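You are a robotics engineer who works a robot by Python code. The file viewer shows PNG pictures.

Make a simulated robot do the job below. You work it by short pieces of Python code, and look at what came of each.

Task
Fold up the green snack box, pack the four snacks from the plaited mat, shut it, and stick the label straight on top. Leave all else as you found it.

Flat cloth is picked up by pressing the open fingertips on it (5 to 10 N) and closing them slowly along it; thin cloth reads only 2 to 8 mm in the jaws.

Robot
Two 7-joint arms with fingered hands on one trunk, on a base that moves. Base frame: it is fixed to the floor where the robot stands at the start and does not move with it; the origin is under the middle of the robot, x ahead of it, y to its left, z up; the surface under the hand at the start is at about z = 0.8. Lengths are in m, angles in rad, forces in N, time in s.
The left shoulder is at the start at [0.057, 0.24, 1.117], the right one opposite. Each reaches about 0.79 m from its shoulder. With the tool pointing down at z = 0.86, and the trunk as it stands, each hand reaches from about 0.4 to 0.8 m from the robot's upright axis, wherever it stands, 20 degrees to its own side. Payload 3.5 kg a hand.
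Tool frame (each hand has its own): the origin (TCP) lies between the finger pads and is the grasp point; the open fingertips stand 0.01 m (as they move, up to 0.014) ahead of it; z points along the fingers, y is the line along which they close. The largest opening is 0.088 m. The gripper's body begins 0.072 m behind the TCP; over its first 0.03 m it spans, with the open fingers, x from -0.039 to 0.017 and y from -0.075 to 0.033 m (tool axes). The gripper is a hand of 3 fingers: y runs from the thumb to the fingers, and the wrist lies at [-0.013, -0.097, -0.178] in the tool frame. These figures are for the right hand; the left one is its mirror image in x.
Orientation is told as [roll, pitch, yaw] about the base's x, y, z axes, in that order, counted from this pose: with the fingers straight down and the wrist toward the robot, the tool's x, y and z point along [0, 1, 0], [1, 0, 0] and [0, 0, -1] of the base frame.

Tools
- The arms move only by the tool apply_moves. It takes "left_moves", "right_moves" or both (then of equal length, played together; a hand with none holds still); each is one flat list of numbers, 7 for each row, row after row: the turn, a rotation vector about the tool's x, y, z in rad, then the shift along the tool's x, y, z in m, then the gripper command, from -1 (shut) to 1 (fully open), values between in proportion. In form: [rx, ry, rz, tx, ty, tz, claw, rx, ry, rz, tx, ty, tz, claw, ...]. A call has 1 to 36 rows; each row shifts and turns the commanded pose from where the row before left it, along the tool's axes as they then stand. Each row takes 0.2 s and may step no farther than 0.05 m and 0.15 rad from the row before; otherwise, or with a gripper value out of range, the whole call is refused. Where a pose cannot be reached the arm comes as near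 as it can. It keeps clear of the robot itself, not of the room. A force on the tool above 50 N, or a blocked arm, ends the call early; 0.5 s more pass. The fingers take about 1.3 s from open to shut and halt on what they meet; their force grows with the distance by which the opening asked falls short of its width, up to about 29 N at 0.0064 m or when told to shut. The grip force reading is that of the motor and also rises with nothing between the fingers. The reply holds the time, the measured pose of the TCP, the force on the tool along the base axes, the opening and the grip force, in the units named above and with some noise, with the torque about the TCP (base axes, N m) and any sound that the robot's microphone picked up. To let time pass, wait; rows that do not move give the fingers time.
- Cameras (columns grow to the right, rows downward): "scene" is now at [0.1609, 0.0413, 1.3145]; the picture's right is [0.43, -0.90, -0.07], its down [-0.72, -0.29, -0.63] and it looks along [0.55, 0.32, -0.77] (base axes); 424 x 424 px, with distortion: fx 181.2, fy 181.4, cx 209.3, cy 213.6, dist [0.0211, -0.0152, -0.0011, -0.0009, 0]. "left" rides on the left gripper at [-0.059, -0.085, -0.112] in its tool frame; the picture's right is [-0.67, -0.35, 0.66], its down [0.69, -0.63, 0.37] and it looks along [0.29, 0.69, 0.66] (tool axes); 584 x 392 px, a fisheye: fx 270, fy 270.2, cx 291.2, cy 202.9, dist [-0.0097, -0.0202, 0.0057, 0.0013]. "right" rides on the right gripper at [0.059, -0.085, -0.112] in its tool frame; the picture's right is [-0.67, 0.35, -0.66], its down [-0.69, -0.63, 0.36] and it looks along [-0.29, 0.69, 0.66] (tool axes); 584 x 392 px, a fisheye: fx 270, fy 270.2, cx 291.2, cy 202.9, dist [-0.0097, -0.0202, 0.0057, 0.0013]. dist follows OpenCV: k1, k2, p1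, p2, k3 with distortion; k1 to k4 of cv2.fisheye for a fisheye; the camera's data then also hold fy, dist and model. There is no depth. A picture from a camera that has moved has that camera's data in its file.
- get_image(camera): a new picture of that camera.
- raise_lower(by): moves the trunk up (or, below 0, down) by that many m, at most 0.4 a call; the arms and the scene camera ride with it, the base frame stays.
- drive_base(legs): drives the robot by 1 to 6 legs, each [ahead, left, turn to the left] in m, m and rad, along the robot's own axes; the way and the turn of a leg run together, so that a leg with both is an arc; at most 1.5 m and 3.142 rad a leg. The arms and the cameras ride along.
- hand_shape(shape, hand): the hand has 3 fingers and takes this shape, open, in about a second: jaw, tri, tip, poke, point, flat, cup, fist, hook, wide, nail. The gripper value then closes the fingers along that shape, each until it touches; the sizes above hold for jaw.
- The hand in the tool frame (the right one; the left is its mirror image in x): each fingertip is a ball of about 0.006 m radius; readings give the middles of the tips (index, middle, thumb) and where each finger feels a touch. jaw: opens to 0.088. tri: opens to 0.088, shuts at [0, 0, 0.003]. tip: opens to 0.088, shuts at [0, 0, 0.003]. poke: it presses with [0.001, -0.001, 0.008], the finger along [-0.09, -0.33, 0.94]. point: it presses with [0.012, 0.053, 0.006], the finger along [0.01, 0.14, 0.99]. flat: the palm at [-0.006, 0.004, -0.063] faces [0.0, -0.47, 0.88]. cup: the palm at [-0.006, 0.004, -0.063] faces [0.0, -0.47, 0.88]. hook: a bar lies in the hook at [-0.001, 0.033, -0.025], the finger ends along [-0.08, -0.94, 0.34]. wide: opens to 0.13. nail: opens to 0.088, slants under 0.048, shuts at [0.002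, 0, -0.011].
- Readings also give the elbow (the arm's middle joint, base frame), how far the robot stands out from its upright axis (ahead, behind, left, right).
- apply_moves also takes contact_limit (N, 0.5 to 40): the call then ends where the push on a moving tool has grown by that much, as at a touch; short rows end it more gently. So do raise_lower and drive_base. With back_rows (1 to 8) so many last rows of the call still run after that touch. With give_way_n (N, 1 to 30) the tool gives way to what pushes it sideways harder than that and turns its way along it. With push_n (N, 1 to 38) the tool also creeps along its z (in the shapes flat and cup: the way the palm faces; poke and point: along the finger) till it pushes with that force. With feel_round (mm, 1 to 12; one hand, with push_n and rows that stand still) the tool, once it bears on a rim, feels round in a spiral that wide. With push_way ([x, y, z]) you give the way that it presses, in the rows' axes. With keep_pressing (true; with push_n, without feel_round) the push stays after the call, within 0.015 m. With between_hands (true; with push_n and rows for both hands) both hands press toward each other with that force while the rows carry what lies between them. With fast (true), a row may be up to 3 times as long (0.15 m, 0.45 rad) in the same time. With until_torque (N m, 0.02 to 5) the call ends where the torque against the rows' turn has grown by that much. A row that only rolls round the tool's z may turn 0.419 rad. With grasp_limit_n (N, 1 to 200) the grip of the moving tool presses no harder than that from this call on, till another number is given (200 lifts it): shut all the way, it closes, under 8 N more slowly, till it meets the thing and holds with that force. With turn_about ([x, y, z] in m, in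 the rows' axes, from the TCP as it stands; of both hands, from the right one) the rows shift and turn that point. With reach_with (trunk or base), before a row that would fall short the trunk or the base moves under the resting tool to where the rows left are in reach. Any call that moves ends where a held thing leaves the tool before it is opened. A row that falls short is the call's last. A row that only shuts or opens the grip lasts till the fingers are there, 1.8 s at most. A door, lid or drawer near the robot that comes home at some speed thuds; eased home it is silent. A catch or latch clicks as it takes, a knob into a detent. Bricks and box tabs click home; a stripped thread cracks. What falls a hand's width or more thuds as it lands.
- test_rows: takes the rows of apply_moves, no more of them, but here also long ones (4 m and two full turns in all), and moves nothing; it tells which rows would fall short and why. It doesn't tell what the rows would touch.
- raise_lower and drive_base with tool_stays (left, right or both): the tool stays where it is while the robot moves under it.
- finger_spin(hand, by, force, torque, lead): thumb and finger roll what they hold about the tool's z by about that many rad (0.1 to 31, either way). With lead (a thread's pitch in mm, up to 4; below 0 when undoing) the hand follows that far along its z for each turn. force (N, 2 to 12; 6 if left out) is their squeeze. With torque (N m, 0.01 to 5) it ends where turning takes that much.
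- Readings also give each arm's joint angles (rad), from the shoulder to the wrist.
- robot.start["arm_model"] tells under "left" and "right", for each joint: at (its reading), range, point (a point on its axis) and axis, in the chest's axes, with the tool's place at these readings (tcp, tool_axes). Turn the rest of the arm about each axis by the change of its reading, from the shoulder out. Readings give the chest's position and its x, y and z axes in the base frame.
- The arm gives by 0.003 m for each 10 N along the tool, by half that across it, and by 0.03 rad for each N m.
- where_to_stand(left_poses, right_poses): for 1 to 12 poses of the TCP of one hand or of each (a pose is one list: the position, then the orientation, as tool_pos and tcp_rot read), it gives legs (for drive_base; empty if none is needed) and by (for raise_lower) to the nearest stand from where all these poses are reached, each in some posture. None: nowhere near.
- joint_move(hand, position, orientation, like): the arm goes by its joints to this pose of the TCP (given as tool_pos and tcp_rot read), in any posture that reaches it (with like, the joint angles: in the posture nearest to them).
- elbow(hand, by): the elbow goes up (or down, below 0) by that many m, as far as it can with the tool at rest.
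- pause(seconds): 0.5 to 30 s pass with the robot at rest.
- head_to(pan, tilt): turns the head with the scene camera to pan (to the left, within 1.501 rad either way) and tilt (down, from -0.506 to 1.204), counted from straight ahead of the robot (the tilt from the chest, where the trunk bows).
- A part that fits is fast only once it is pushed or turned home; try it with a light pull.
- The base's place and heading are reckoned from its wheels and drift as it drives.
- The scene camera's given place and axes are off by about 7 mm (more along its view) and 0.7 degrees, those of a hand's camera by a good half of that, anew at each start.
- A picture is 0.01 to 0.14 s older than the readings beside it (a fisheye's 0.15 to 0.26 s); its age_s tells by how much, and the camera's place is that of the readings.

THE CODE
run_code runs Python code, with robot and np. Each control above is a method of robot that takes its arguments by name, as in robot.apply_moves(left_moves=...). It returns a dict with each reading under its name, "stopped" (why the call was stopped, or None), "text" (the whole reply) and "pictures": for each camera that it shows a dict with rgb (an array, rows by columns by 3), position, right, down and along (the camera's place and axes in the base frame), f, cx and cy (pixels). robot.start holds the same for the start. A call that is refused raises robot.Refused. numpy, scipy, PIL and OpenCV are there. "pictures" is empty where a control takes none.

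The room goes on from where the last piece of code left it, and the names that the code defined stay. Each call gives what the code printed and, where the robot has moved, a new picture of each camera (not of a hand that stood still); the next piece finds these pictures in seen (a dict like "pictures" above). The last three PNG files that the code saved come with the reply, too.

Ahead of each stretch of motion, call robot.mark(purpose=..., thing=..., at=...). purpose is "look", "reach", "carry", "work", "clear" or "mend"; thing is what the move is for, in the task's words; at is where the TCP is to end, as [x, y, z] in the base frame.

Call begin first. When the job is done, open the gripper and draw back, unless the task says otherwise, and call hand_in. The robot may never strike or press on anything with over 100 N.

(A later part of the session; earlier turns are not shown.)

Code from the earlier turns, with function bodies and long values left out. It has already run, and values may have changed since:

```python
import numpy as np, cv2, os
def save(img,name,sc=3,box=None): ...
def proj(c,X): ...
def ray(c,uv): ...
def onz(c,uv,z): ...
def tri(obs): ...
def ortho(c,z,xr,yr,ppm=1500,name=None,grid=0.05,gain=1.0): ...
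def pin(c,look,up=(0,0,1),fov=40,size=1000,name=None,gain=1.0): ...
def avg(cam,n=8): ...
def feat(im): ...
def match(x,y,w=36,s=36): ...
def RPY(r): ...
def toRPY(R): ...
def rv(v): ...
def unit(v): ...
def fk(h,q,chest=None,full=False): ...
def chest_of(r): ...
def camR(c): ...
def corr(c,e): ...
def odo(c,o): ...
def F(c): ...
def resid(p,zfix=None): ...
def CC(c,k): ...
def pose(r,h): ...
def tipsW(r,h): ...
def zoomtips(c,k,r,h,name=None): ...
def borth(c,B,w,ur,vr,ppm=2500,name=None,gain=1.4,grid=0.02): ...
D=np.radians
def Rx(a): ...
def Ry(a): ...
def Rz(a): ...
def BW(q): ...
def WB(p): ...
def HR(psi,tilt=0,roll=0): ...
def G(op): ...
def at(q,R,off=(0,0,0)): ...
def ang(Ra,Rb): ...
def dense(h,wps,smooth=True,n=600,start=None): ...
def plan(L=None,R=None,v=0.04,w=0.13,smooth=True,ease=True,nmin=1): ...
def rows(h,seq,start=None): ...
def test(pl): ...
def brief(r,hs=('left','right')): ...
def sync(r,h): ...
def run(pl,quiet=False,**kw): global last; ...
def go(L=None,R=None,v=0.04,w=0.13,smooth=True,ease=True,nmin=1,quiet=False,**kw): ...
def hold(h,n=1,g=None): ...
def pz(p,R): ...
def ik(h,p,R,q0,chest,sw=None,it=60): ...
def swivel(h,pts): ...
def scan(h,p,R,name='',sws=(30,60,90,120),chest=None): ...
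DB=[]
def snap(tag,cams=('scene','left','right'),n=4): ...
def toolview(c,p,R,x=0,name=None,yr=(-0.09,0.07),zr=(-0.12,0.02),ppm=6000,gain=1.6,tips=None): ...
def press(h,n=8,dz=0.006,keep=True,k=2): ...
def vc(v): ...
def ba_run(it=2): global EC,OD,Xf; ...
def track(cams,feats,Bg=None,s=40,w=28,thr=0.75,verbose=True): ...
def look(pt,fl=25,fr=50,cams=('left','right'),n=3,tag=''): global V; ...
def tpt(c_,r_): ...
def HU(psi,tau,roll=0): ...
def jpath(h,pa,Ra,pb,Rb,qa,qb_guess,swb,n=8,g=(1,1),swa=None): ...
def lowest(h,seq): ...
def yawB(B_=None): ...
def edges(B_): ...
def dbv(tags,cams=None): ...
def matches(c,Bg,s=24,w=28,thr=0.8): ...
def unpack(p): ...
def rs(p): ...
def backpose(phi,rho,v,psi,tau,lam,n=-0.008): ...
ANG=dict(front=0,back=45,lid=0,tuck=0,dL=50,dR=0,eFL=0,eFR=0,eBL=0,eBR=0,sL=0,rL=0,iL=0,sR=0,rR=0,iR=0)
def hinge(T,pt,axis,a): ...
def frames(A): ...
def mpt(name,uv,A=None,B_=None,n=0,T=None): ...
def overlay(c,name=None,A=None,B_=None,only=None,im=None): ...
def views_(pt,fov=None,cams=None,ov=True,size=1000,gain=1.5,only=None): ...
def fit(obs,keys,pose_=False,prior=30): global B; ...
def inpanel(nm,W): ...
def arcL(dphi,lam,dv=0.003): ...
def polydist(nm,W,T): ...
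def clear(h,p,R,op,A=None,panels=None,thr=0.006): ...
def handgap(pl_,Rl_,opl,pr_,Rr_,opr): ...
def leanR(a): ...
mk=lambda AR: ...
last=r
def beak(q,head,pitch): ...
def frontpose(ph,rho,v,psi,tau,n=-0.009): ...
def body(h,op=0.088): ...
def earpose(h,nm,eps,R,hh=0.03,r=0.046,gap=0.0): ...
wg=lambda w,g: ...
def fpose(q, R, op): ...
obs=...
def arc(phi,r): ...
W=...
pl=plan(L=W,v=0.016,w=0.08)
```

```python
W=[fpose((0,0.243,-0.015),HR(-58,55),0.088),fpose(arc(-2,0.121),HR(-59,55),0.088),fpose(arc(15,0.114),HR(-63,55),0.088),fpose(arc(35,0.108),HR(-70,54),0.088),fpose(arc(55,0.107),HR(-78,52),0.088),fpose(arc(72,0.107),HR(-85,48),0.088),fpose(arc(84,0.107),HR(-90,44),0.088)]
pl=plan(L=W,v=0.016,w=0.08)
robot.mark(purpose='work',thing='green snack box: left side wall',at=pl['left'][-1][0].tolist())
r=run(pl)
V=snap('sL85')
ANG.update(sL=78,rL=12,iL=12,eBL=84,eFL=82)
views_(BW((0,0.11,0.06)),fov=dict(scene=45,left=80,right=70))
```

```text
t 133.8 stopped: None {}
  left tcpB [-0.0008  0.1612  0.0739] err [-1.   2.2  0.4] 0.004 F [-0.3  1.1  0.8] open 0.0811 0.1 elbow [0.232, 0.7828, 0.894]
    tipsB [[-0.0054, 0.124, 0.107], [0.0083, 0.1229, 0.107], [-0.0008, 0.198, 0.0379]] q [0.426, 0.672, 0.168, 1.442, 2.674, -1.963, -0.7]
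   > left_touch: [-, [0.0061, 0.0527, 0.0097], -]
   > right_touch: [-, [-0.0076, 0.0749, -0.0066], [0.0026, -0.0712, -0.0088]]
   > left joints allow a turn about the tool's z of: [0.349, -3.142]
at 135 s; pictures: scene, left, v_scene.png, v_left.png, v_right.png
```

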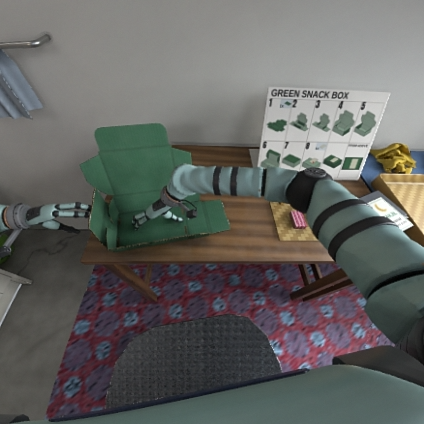

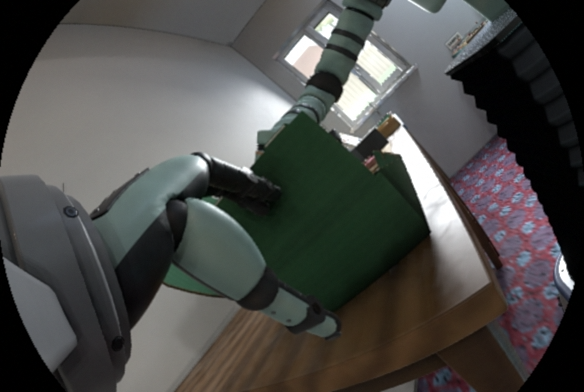

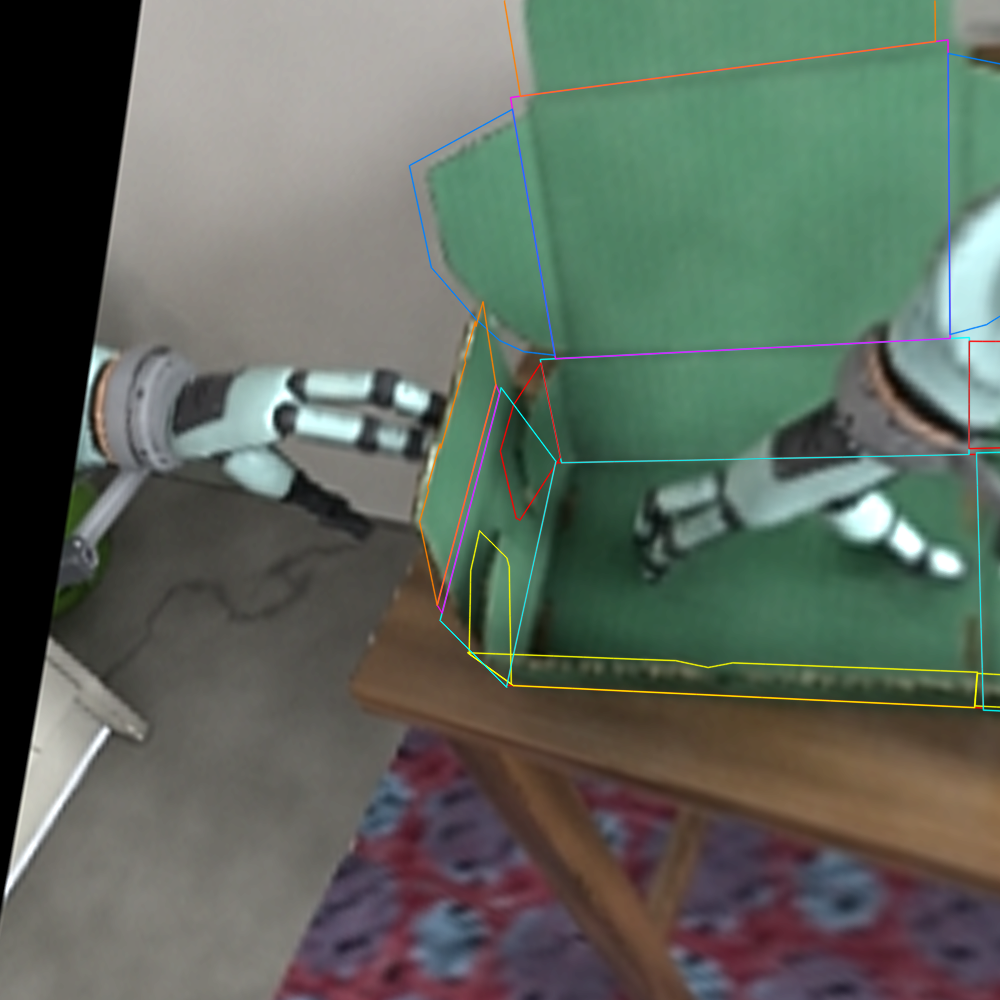

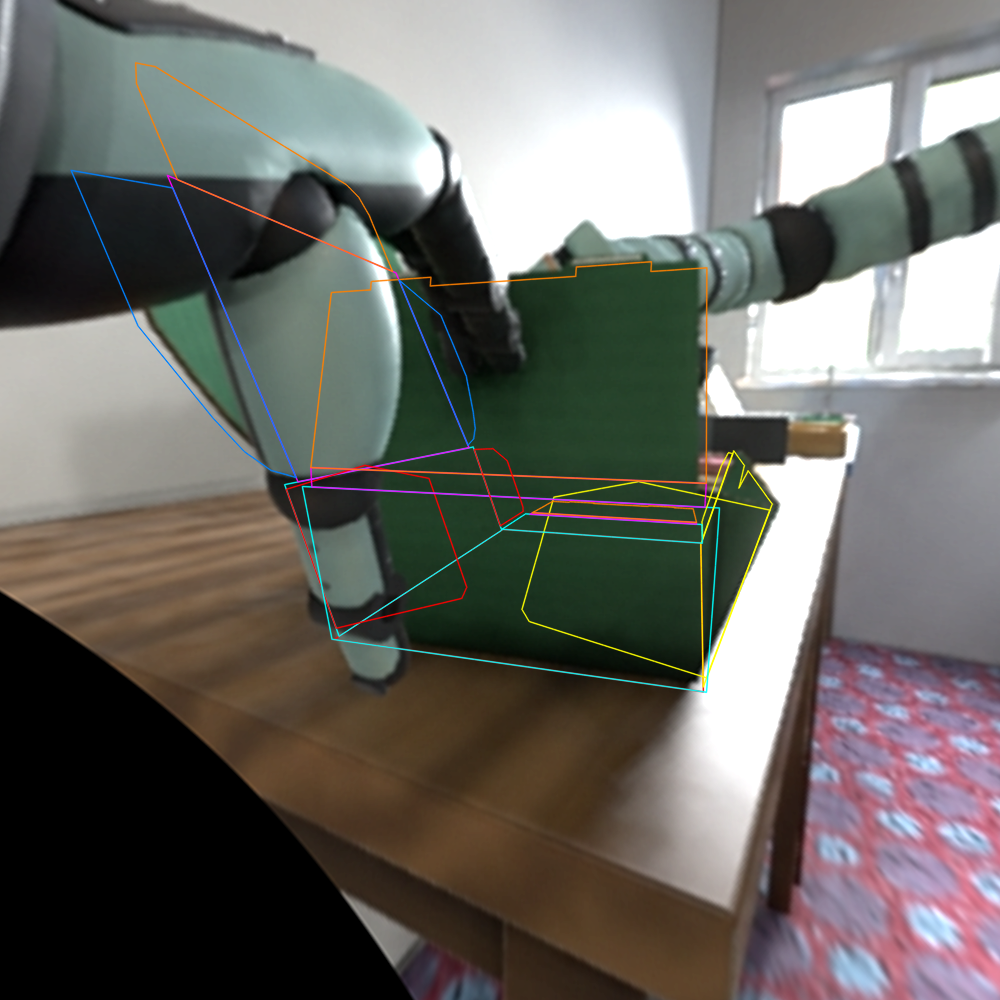

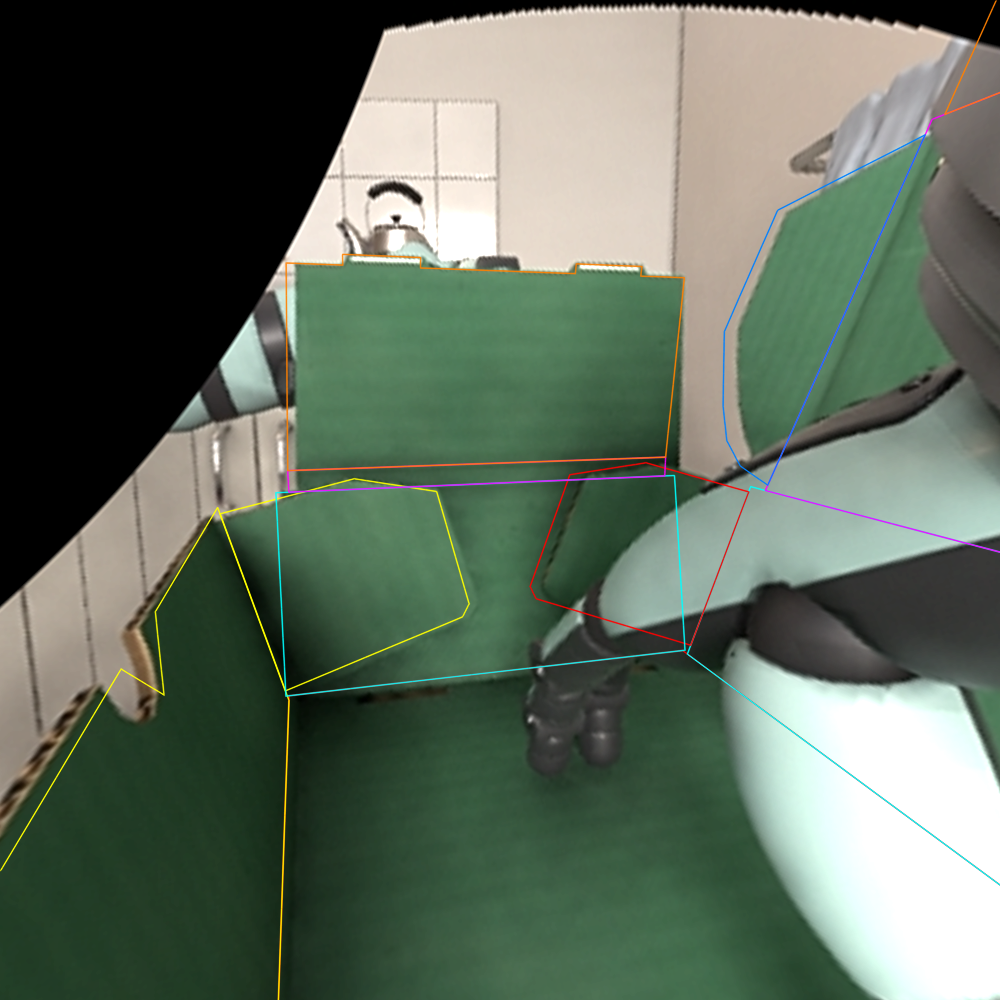

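```python
brief(last,('right',));print(last['text'])
for t,d,l in DB[-4:]:
    print(t,np.round(WB(pose(l,'right')[0]),4),l['right_contact_force'],[l[k] for k in l if 'trunk' in k])
views_(BW((0,0.11,0.06)),fov=dict(scene=45,left=80,right=70),ov=False,gain=2.2)
```

```text
t 133.8 stopped: None {}
  right tcpB [-0.0008 -0.0275 -0.0065] err [ 1.1 -0.3  0. ] 0.009 F [-0.3 -3.6 10.2] open 0.1298 0.1 elbow [0.4318, 0.0995, 1.0335]
    tipsB [[-0.0067, 0.0418, 0.0071], [0.0071, 0.0429, 0.0061], [-0.0028, -0.099, 0.0056]] q [1.396, 0.452, -1.358, 1.353, 1.962, -0.929, -0.431]
   > left_touch: [-, [0.0061, 0.0527, 0.0097], -]
   > right_touch: [-, [-0.0076, 0.0749, -0.0066], [0.0026, -0.0712, -0.0088]]
   > left joints allow a turn about the tool's z of: [0.349, -3.142]
time: 133.8
left_tool_pos: [0.5204, 0.6362, 0.8759]
left_tcp_rot: [-0.002, -0.768, -1.473]
left_contact_force: [-0.4, 1.1, 0.8]
left_moment: [-0.05, 0.01, 0.07]
left_opening: 0.0811
left_gripper_force: 0.1
left_shape: jaw
left_fingertips: [[-0.0048, 0.0497, 0.002], [0.0089, 0.0505, 0.0028], [0.0001, -0.0515, 0.0003]]
left_touch: [-, [0.0061, 0.0527, 0.0097], -]
left_joint angles: [0.426, 0.672, 0.168, 1.442, 2.674, -1.963, -0.7]
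left_elbow: [0.232, 0.7828, 0.894]
right_tool_pos: [0.5379, 0.4484, 0.7955]
right_tcp_rot: [-0.006, -0.024, 1.676]
right_contact_force: [0.0, -3.6, 10.2]
right_moment: [0.16, -0.03, -0.09]
right_opening: 0.1298
right_gripper_force: 0.1
right_shape: wide
right_fingertips: [[0.005, 0.0696, -0.012], [-0.0088, 0.0705, -0.0109], [0.0028, -0.0712, -0.0138]]
right_touch: [-, [-0.0076, 0.0749, -0.0066], [0.0026, -0.0712, -0.0088]]
right_joint angles: [1.396, 0.452, -1.358, 1.353, 1.962, -0.929, -0.431]
right_elbow: [0.4318, 0.0995, 1.0335]
left joints allow a turn about the tool's z of: [0.349, -3.142]
trunk travel left (down, up): [-0.199, 0.256]
robot x, y, heading: [0.0598, 0.3633, 0.005]
stands out: [0.557, 0.237, 0.512, 0.33]
chest position: [0.0837, 0.3644, 1.1199]
chest axes: [[0.9847, 0.0058, -0.1741], [-0.0061, 1.0, -0.0007], [0.1741, 0.0018, 0.9847]]
head pan, tilt: [-0.152, 0.801]
eBL [-0.0005 -0.0266 -0.0062] [-0.2, 0.6, 10.0] [[-0.199, 0.256]]
s [-0.0005 -0.0266 -0.0062] [-0.2, 0.6, 10.0] [[-0.199, 0.256]]
presL [-0.0006 -0.0269 -0.0062] [1.5, 0.6, 10.4] [[-0.199, 0.256]]
sL85 [-0.0008 -0.0275 -0.0065] [0.0, -3.6, 10.2] [[-0.199, 0.256]]
at 135 s; pictures: v_scene.png, v_left.png, v_right.png
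```

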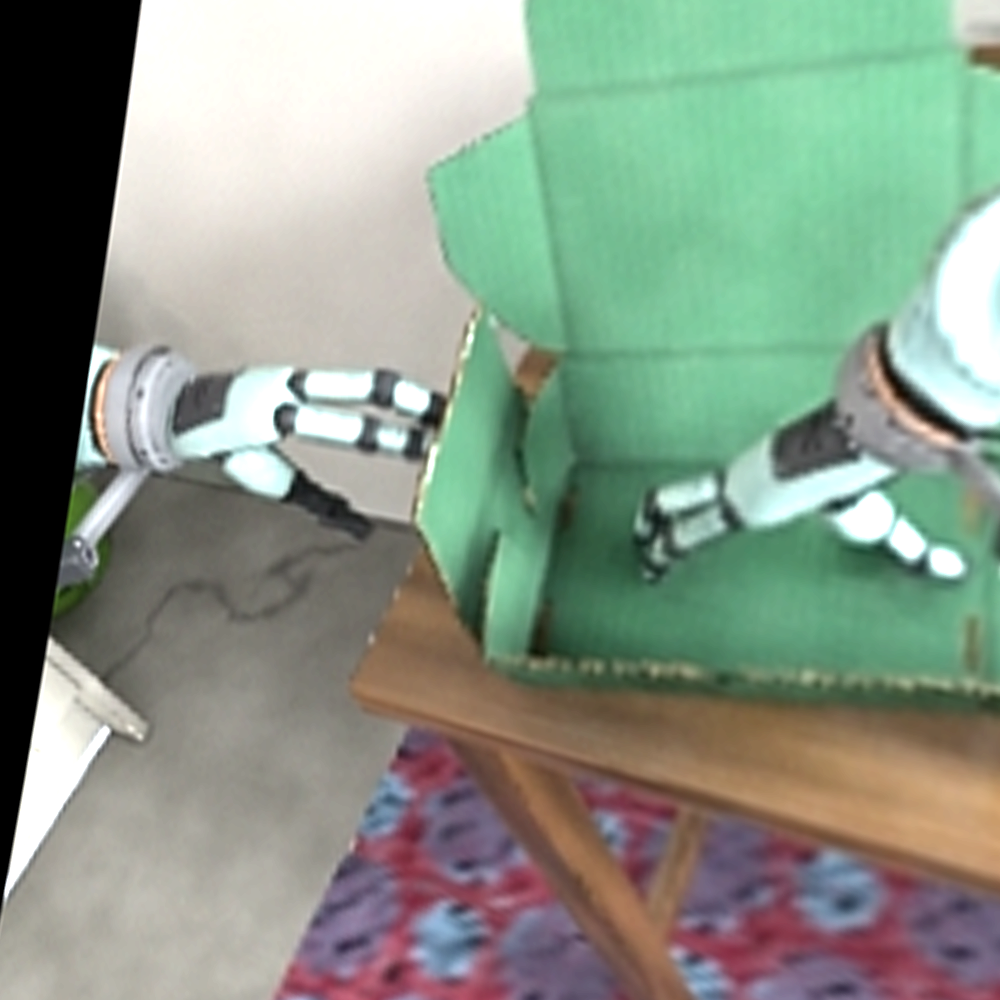

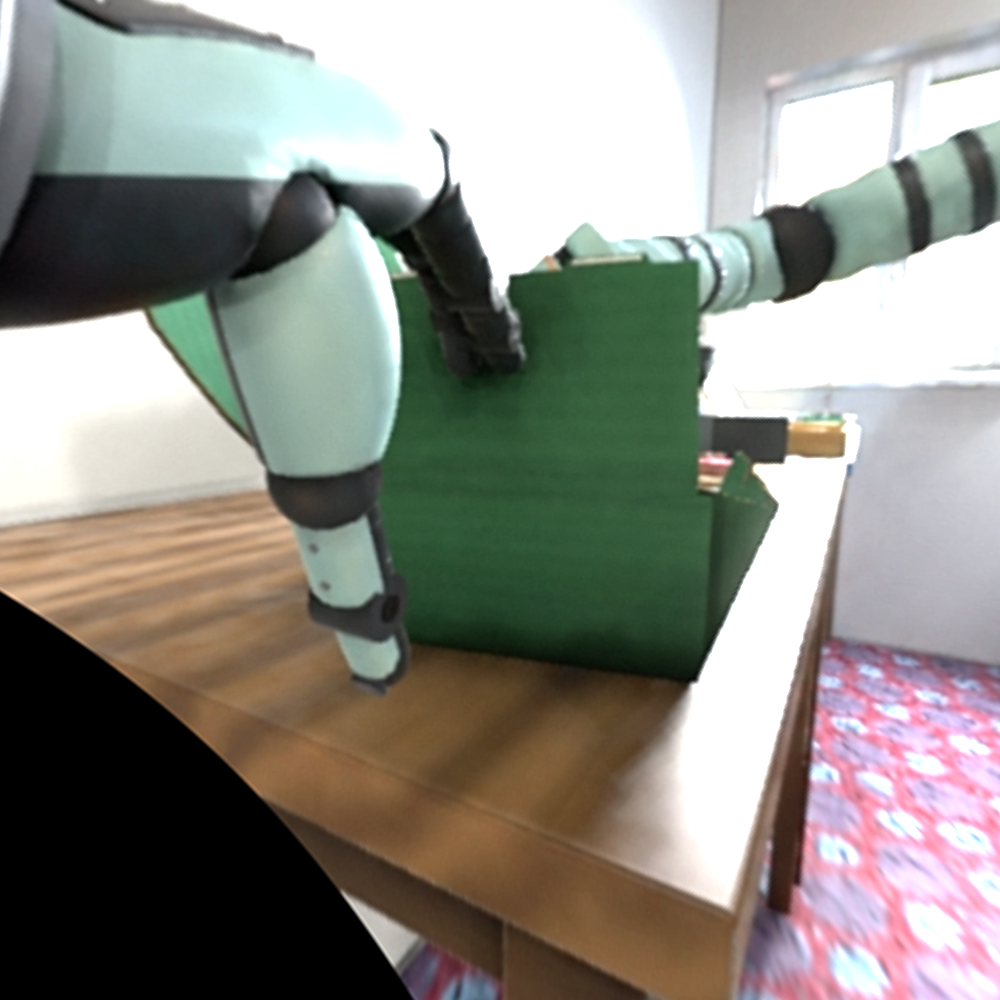

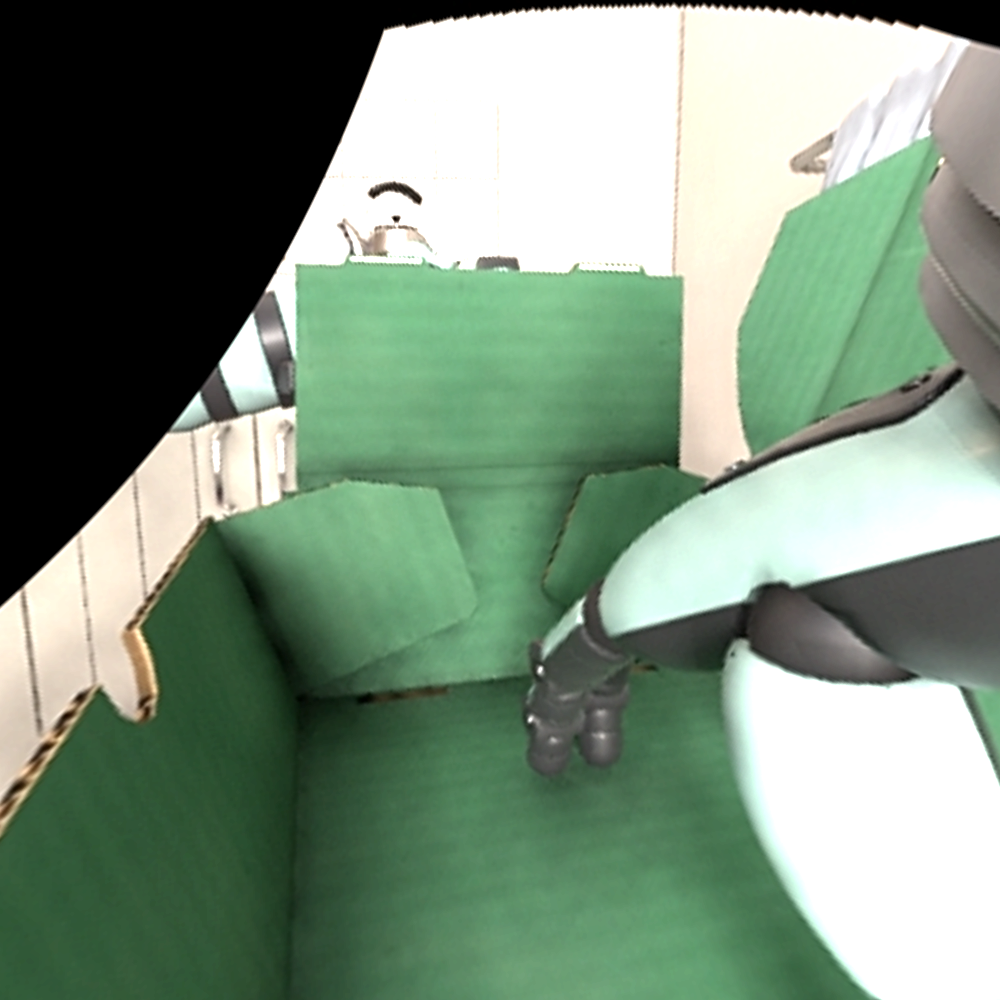

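```python
obs=[('right','iL',(-0.064,0.2455),(296,265)),('right','iL',(0.064,0.2455),(682,277)),('right','rL',(-0.067,0.182),(297,472)),('right','rL',(0.067,0.182),(680,466)),('right','base',(-0.07,0.109),(298,699)),
('right','eFL',(-0.1305,0.147),(347,480)),('right','eFL',(-0.118,0.1715),(438,488)),('right','eFL',(-0.077,0.1715),(478,607)),('right','front',(-0.135,0.1065),(210,519)),('right','front',(-0.135,0.012),(135,632)),('right','eBL',(0.118,0.1715),(586,476)),('right','eBL',(0.1305,0.147),(662,464)),('right','dL',(0.246,0.154),(788,211)),
('left','iL',(-0.064,0.2455),(697,262)),('left','sL',(-0.071,0.175),(713,497)),('left','base',(-0.071,0.11),(697,678)),('left','front',(-0.135,0.1065),(777,505)),
('scene','iL',(-0.064,0.2455),(415,512)),('scene','iL',(0.064,0.2455),(481,305)),('scene','base',(0.07,0.108),(575,462)),('scene','back',(0.135,0.098),(566,352))]
fit(obs,['sL','rL','iL','back','lid','eBL','front','eFL'],pose_=True)
views_(BW((0,0.11,0.06)),fov=dict(scene=45,left=80,right=70),gain=2.0)
print(WB(tipsW(last,'left')),WB(tipsW(last,'right')))
```

```text
{'sL': np.float64(77.1), 'rL': np.float64(34.6), 'iL': np.float64(-19.2), 'back': np.float64(69.4), 'lid': np.float64(-2.6), 'eBL': np.float64(84.8), 'front': np.float64(71.0), 'eFL': np.float64(88.6)} [0.5394 0.4697 0.802 ] 5.59 res mm [1.3 1.4 1.6 1.9 2.2 0.6 0.3 1.5 1.2 0.4 0.3 0.3 2.2 0.9 2.5 1.6 0.3 1.7 3.9 3.5 1.1]
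[[-0.0075  0.1305  0.107 ]
 [ 0.0062  0.1293  0.107 ]
 [-0.0026  0.2044  0.0379]] [[-0.0092  0.0482  0.0071]
 [ 0.0046  0.0493  0.0061]
 [-0.0059 -0.0926  0.0056]]
at 135 s; pictures: v_scene.png, v_left.png, v_right.png
```

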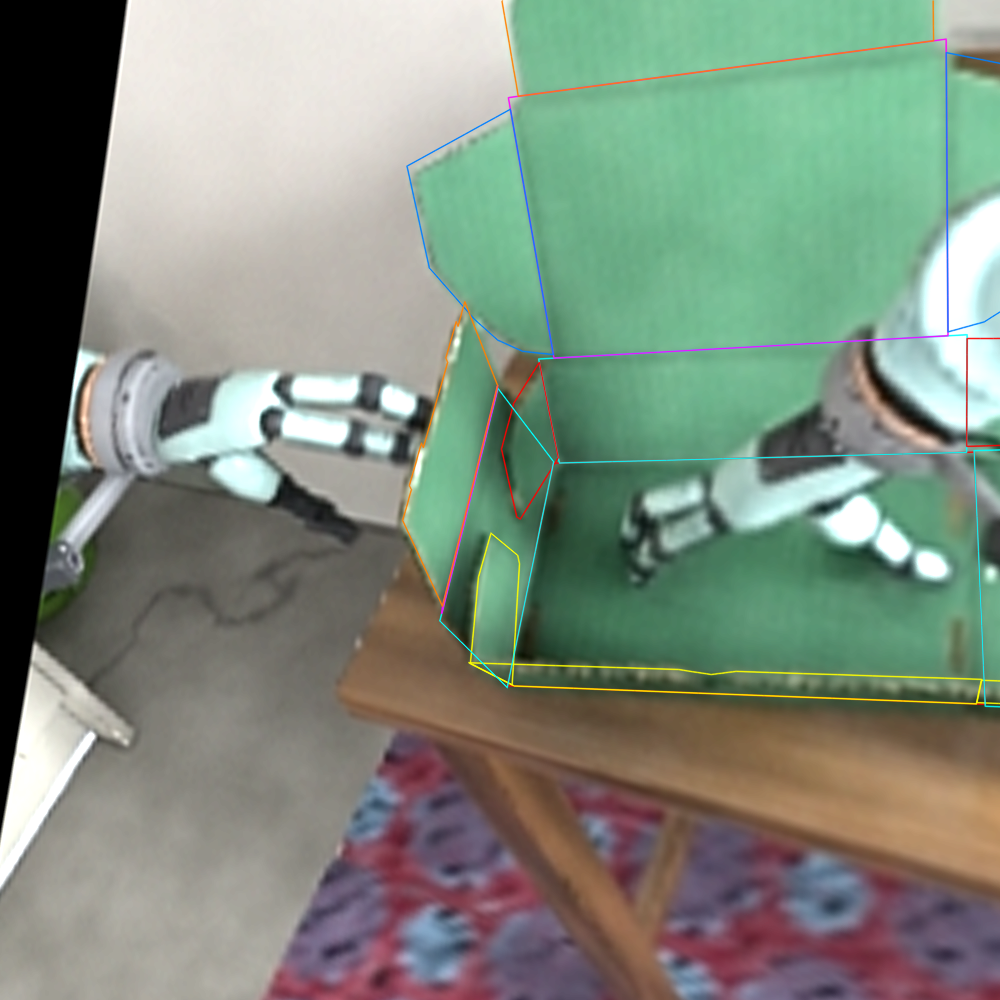

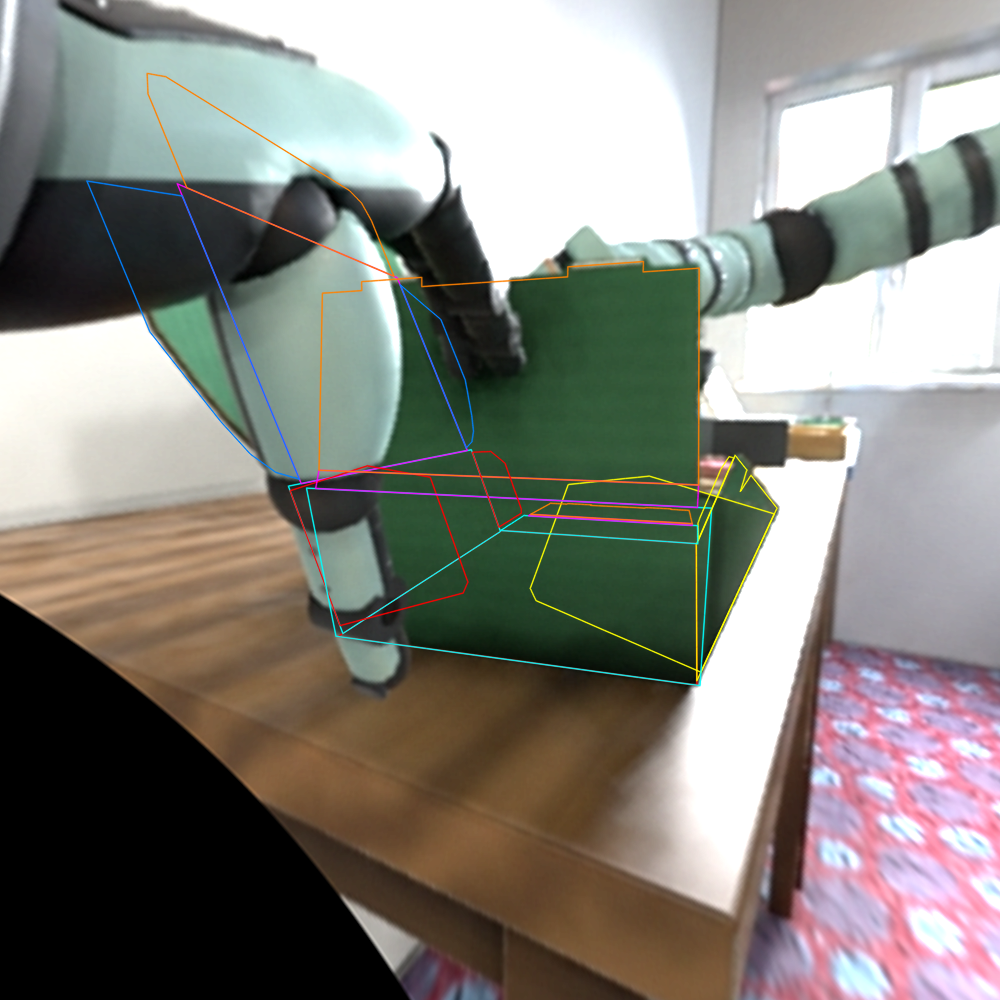

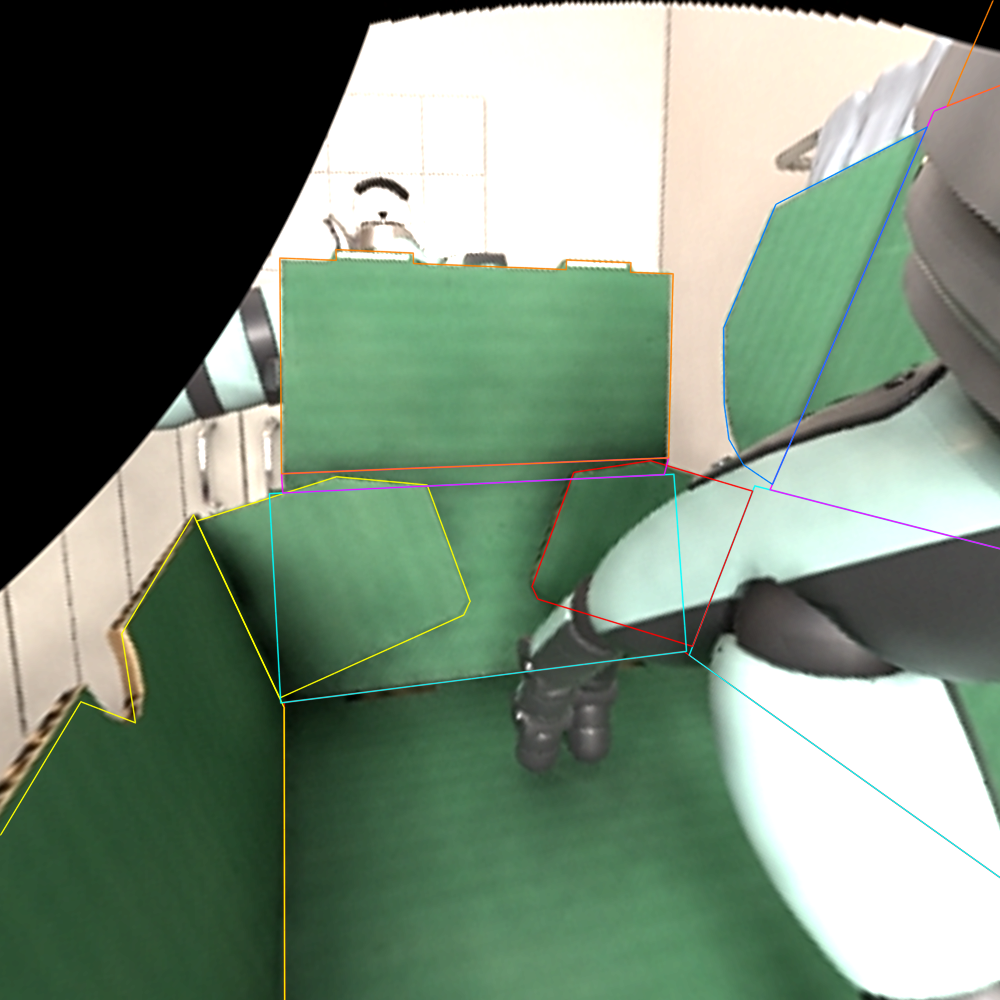

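```python
ANG.update(rL=9,iL=7)
def roll(tip,th,u=0.0,sv=1):
    d=np.array(th)-tip;op=np.linalg.norm(d)-0.012;t=np.degrees(np.arctan2(-d[1],d[0]))
    return fpose((u,sv*tip[0],tip[1]),HR(-90*sv,t),min(op,0.088))
W=[roll((0.105,0.110),(0.166,0.042)),roll((0.081,0.104),(0.137,0.044)),roll((0.067,0.089),(0.124,0.046)),roll((0.063,0.077),(0.121,0.046))]
pl=plan(L=W,v=0.009,w=0.06)
for p,R,g in pl['left']:
    P_,r_=body('left',(g+1)*0.044);Wb=WB(p+P_@R.T);print(np.round(Wb[1],3),'thumb',np.round(Wb[2],3),round(g,2),handgap(p,R,(g+1)*0.044,*pose(last,'right'),0.13))
robot.mark(purpose='work',thing='green snack box: left side wall',at=pl['left'][-1][0].tolist())
r=run(pl,contact_limit=9);print(r['right_contact_force'])
V=snap('sL90')
ANG.update(sL=90,rL=45,iL=45)
views_(BW((0,0.10,0.05)),fov=dict(scene=40,left=75,right=65),gain=2.0)
```

```text
[0.007 0.125 0.107] thumb [-0.001  0.197  0.039] 0.98 mid-mPIP 95
[0.008 0.118 0.109] thumb [-0.001  0.187  0.041] 0.92 mid-mPIP 91
[0.009 0.111 0.11 ] thumb [-0.     0.176  0.042] 0.86 mid-mPIP 88
[0.009 0.104 0.11 ] thumb [0.    0.166 0.043] 0.8 mid-mPIP 83
[0.009 0.096 0.108] thumb [0.    0.157 0.044] 0.74 mid-mPIP 77
[0.009 0.088 0.106] thumb [0.    0.148 0.044] 0.68 mid-mPIP 72
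[0.009 0.081 0.104] thumb [0.    0.138 0.045] 0.6 mid-mPIP 66
[0.009 0.074 0.099] thumb [-0.     0.132  0.046] 0.52 mid-mPIP 59
[0.009 0.07  0.094] thumb [0.    0.128 0.047] 0.44 mid-mProx 52
[0.009 0.067 0.089] thumb [-0.     0.125  0.047] 0.36 mid-mPIP 46
[0.009 0.065 0.085] thumb [0.    0.123 0.047] 0.31 mid-mPIP 41
[0.009 0.063 0.08 ] thumb [-0.     0.122  0.047] 0.26 mid-mPIP 37
[0.009 0.063 0.078] thumb [0.    0.122 0.047] 0.23 mid-mPIP 34
[0.009 0.063 0.077] thumb [0.    0.122 0.047] 0.22 mid-mPIP 33
t 139.4 stopped: stopped in row 14 (left hand): the force on the tool changed by as much as was asked; the commanded pose now lies on the row's line, as far along as the tool got {}
  left tcpB [0.0006 0.0944 0.0695] err [0. 0. 0.] 0.0 F [-1.3  1.8  3.6] open 0.054 0.1 elbow [0.249, 0.7685, 0.8938]
    tipsB [[-0.0035, 0.0634, 0.0827], [0.0097, 0.0643, 0.0834], [-0.0002, 0.1216, 0.0509]] q [0.49, 0.634, 0.021, 1.672, 2.295, -1.782, -0.552]
   > left_touch: [-, [0.0069, 0.0332, 0.0104], -]
   > right_touch: [-, [-0.0069, 0.0722, -0.0045], [0.0012, -0.0699, -0.0067]]
   > left joints allow a turn about the tool's z of: [1.222, -2.443]
   > stopped in row 14 (left hand): the force on the tool changed by as much as was asked; the commanded pose now lies on the row's line, as far along as the tool got
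[-0.5, -1.2, 3.9]
at 139 s; pictures: scene, left, v_scene.png, v_left.png, v_right.png
```

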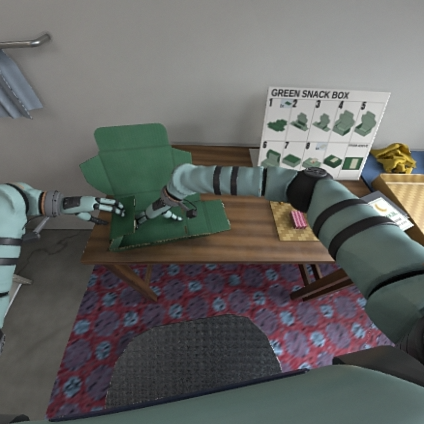

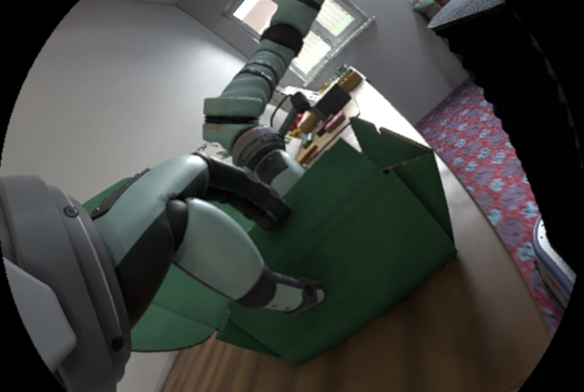

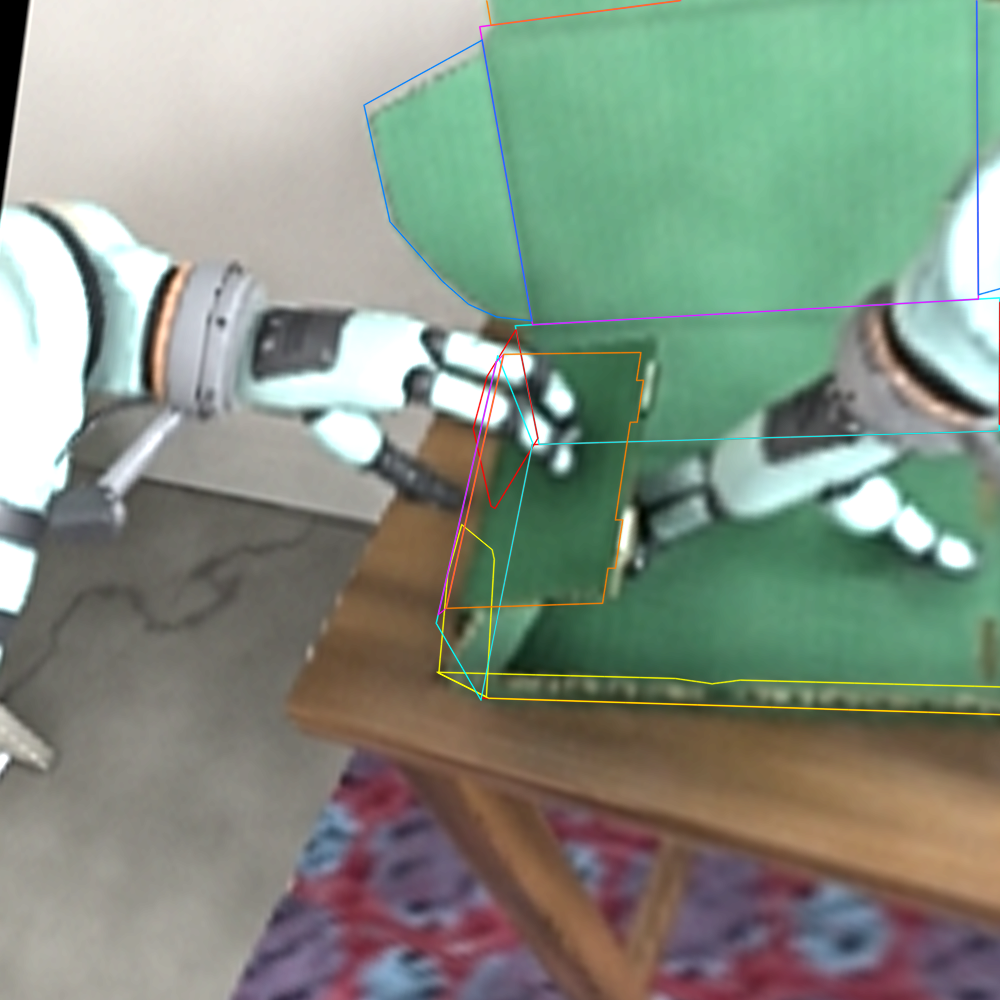

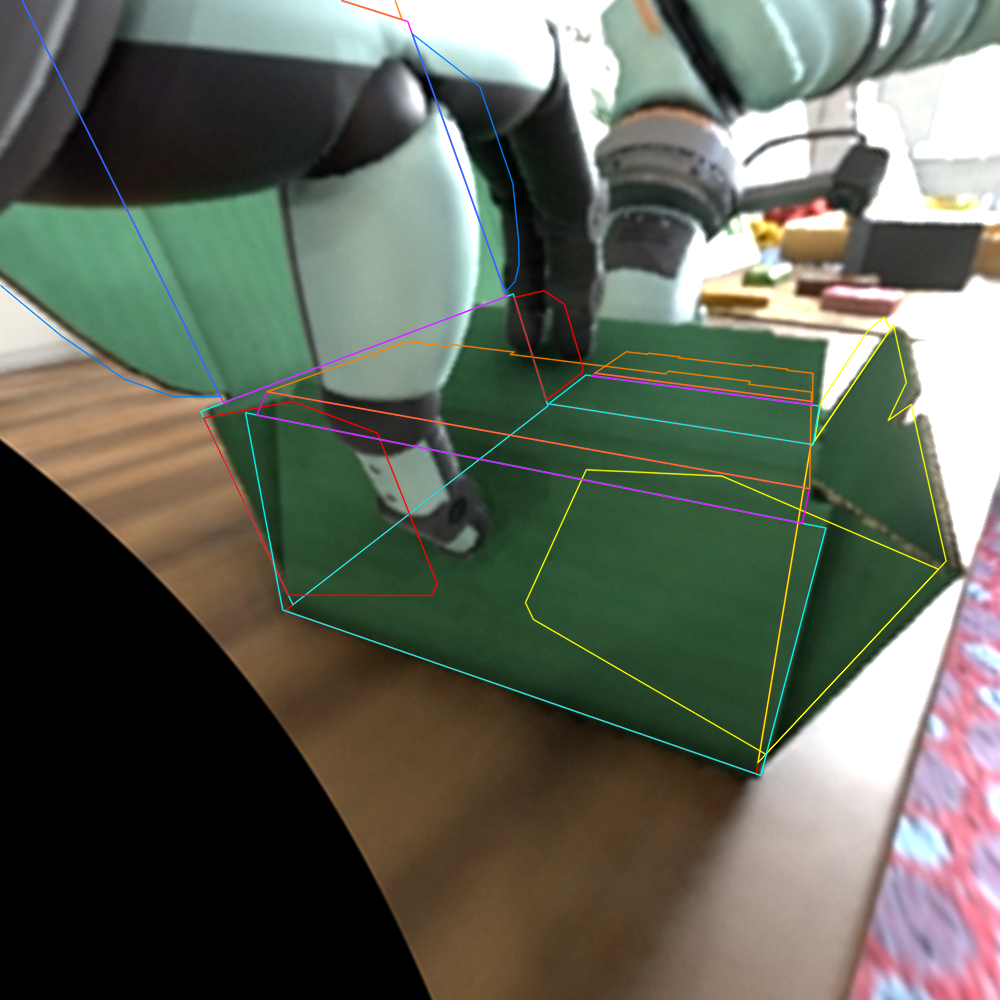

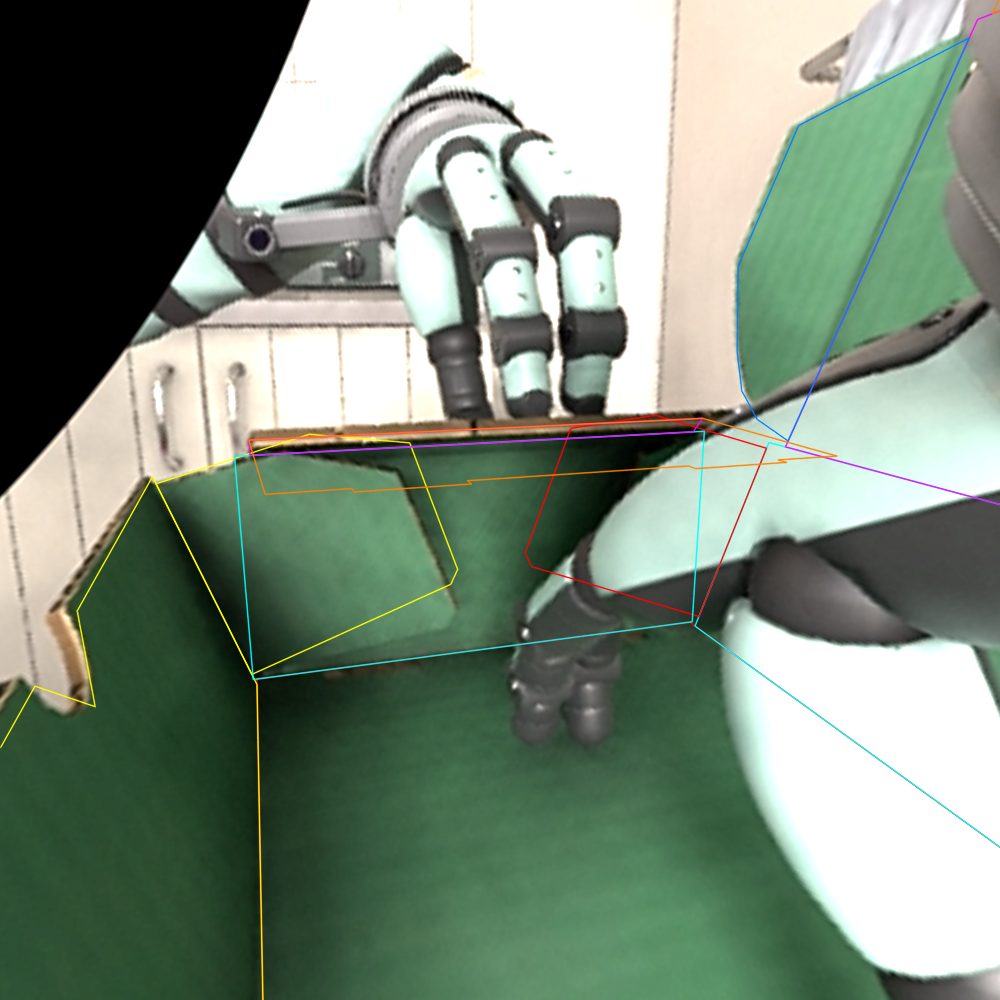

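```python
obs=[('right','eFL',(-0.118,0.1715),(397,470)),('right','eFL',(-0.077,0.1715),(456,600)),('right','front',(-0.135,0.1065),(152,480)),('right','front',(-0.135,0.012),(60,612)),('right','iL',(-0.064,0.2455),(251,445)),('right','base',(-0.07,0.109),(256,680)),
('left','iL',(-0.064,0.2455),(826,341)),('left','sL',(-0.071,0.175),(826,500)),('left','sL',(0.071,0.175),(270,405)),('left','base',(-0.071,0.11),(757,772)),('left','front',(-0.135,0.1065),(952,570)),('left','back',(0.135,0.1065),(208,420)),
('scene','iL',(0.064,0.2455),(654,341)),('scene','iL',(-0.064,0.2455),(618,595)),('scene','rL',(-0.067,0.182),(462,608)),('right','dL',(0.246,0.154),(793,125))]
fit(obs,['sL','rL','iL','back','front','eFL'],pose_=True,prior=15)
ANG['eBL']=120
views_(BW((0,0.10,0.05)),fov=dict(scene=30,left=60,right=55),gain=2.4,ov=False)
print(last['text'])
```

```text
{'sL': np.float64(98.1), 'rL': np.float64(31.9), 'iL': np.float64(40.5), 'back': np.float64(70.3), 'front': np.float64(69.9), 'eFL': np.float64(113.5)} [0.5382 0.4697 0.802 ] 5.11 res mm [1.7 1.9 1.8 0.2 0.8 0.3 2.1 2.6 0.7 2.  1.  3.4 1.9 2.1 1.1 1.6]
time: 139.4
left_tool_pos: [0.5308, 0.5637, 0.8715]
left_tcp_rot: [0.003, -0.519, -1.469]
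left_contact_force: [-1.5, 1.7, 3.6]
left_moment: [-0.13, -0.06, -0.02]
left_opening: 0.054
left_gripper_force: 0.1
left_shape: jaw
left_fingertips: [[-0.0042, 0.0335, 0.0039], [0.009, 0.0331, 0.0029], [-0.0007, -0.0328, 0.0027]]
left_touch: [-, [0.0069, 0.0332, 0.0104], -]
left_joint angles: [0.49, 0.634, 0.021, 1.672, 2.295, -1.782, -0.552]
left_elbow: [0.249, 0.7685, 0.8938]
right_tool_pos: [0.5375, 0.4492, 0.7974]
right_tcp_rot: [-0.006, -0.024, 1.673]
right_contact_force: [-0.5, -1.2, 3.9]
right_moment: [0.19, -0.01, -0.05]
right_opening: 0.1287
right_gripper_force: 0.1
right_shape: wide
right_fingertips: [[0.005, 0.0696, -0.012], [-0.0086, 0.0692, -0.0099], [0.0004, -0.0699, -0.0125]]
right_touch: [-, [-0.0069, 0.0722, -0.0045], [0.0012, -0.0699, -0.0067]]
right_joint angles: [1.4, 0.456, -1.358, 1.358, 1.958, -0.927, -0.424]
right_elbow: [0.4318, 0.0995, 1.0335]
left joints allow a turn about the tool's z of: [1.222, -2.443]
trunk travel left (down, up): [-0.199, 0.255]
robot x, y, heading: [0.0598, 0.3633, 0.005]
stands out: [0.557, 0.237, 0.474, 0.33]
chest position: [0.084, 0.3648, 1.1197]
chest axes: [[0.9846, 0.0058, -0.1745], [-0.0061, 1.0, -0.0011], [0.1744, 0.0021, 0.9847]]
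head pan, tilt: [-0.152, 0.801]
stopped in row 14 (left hand): the force on the tool changed by as much as was asked; the commanded pose now lies on the row's line, as far along as the tool got
at 139 s; pictures: v_scene.png, v_left.png, v_right.png
```

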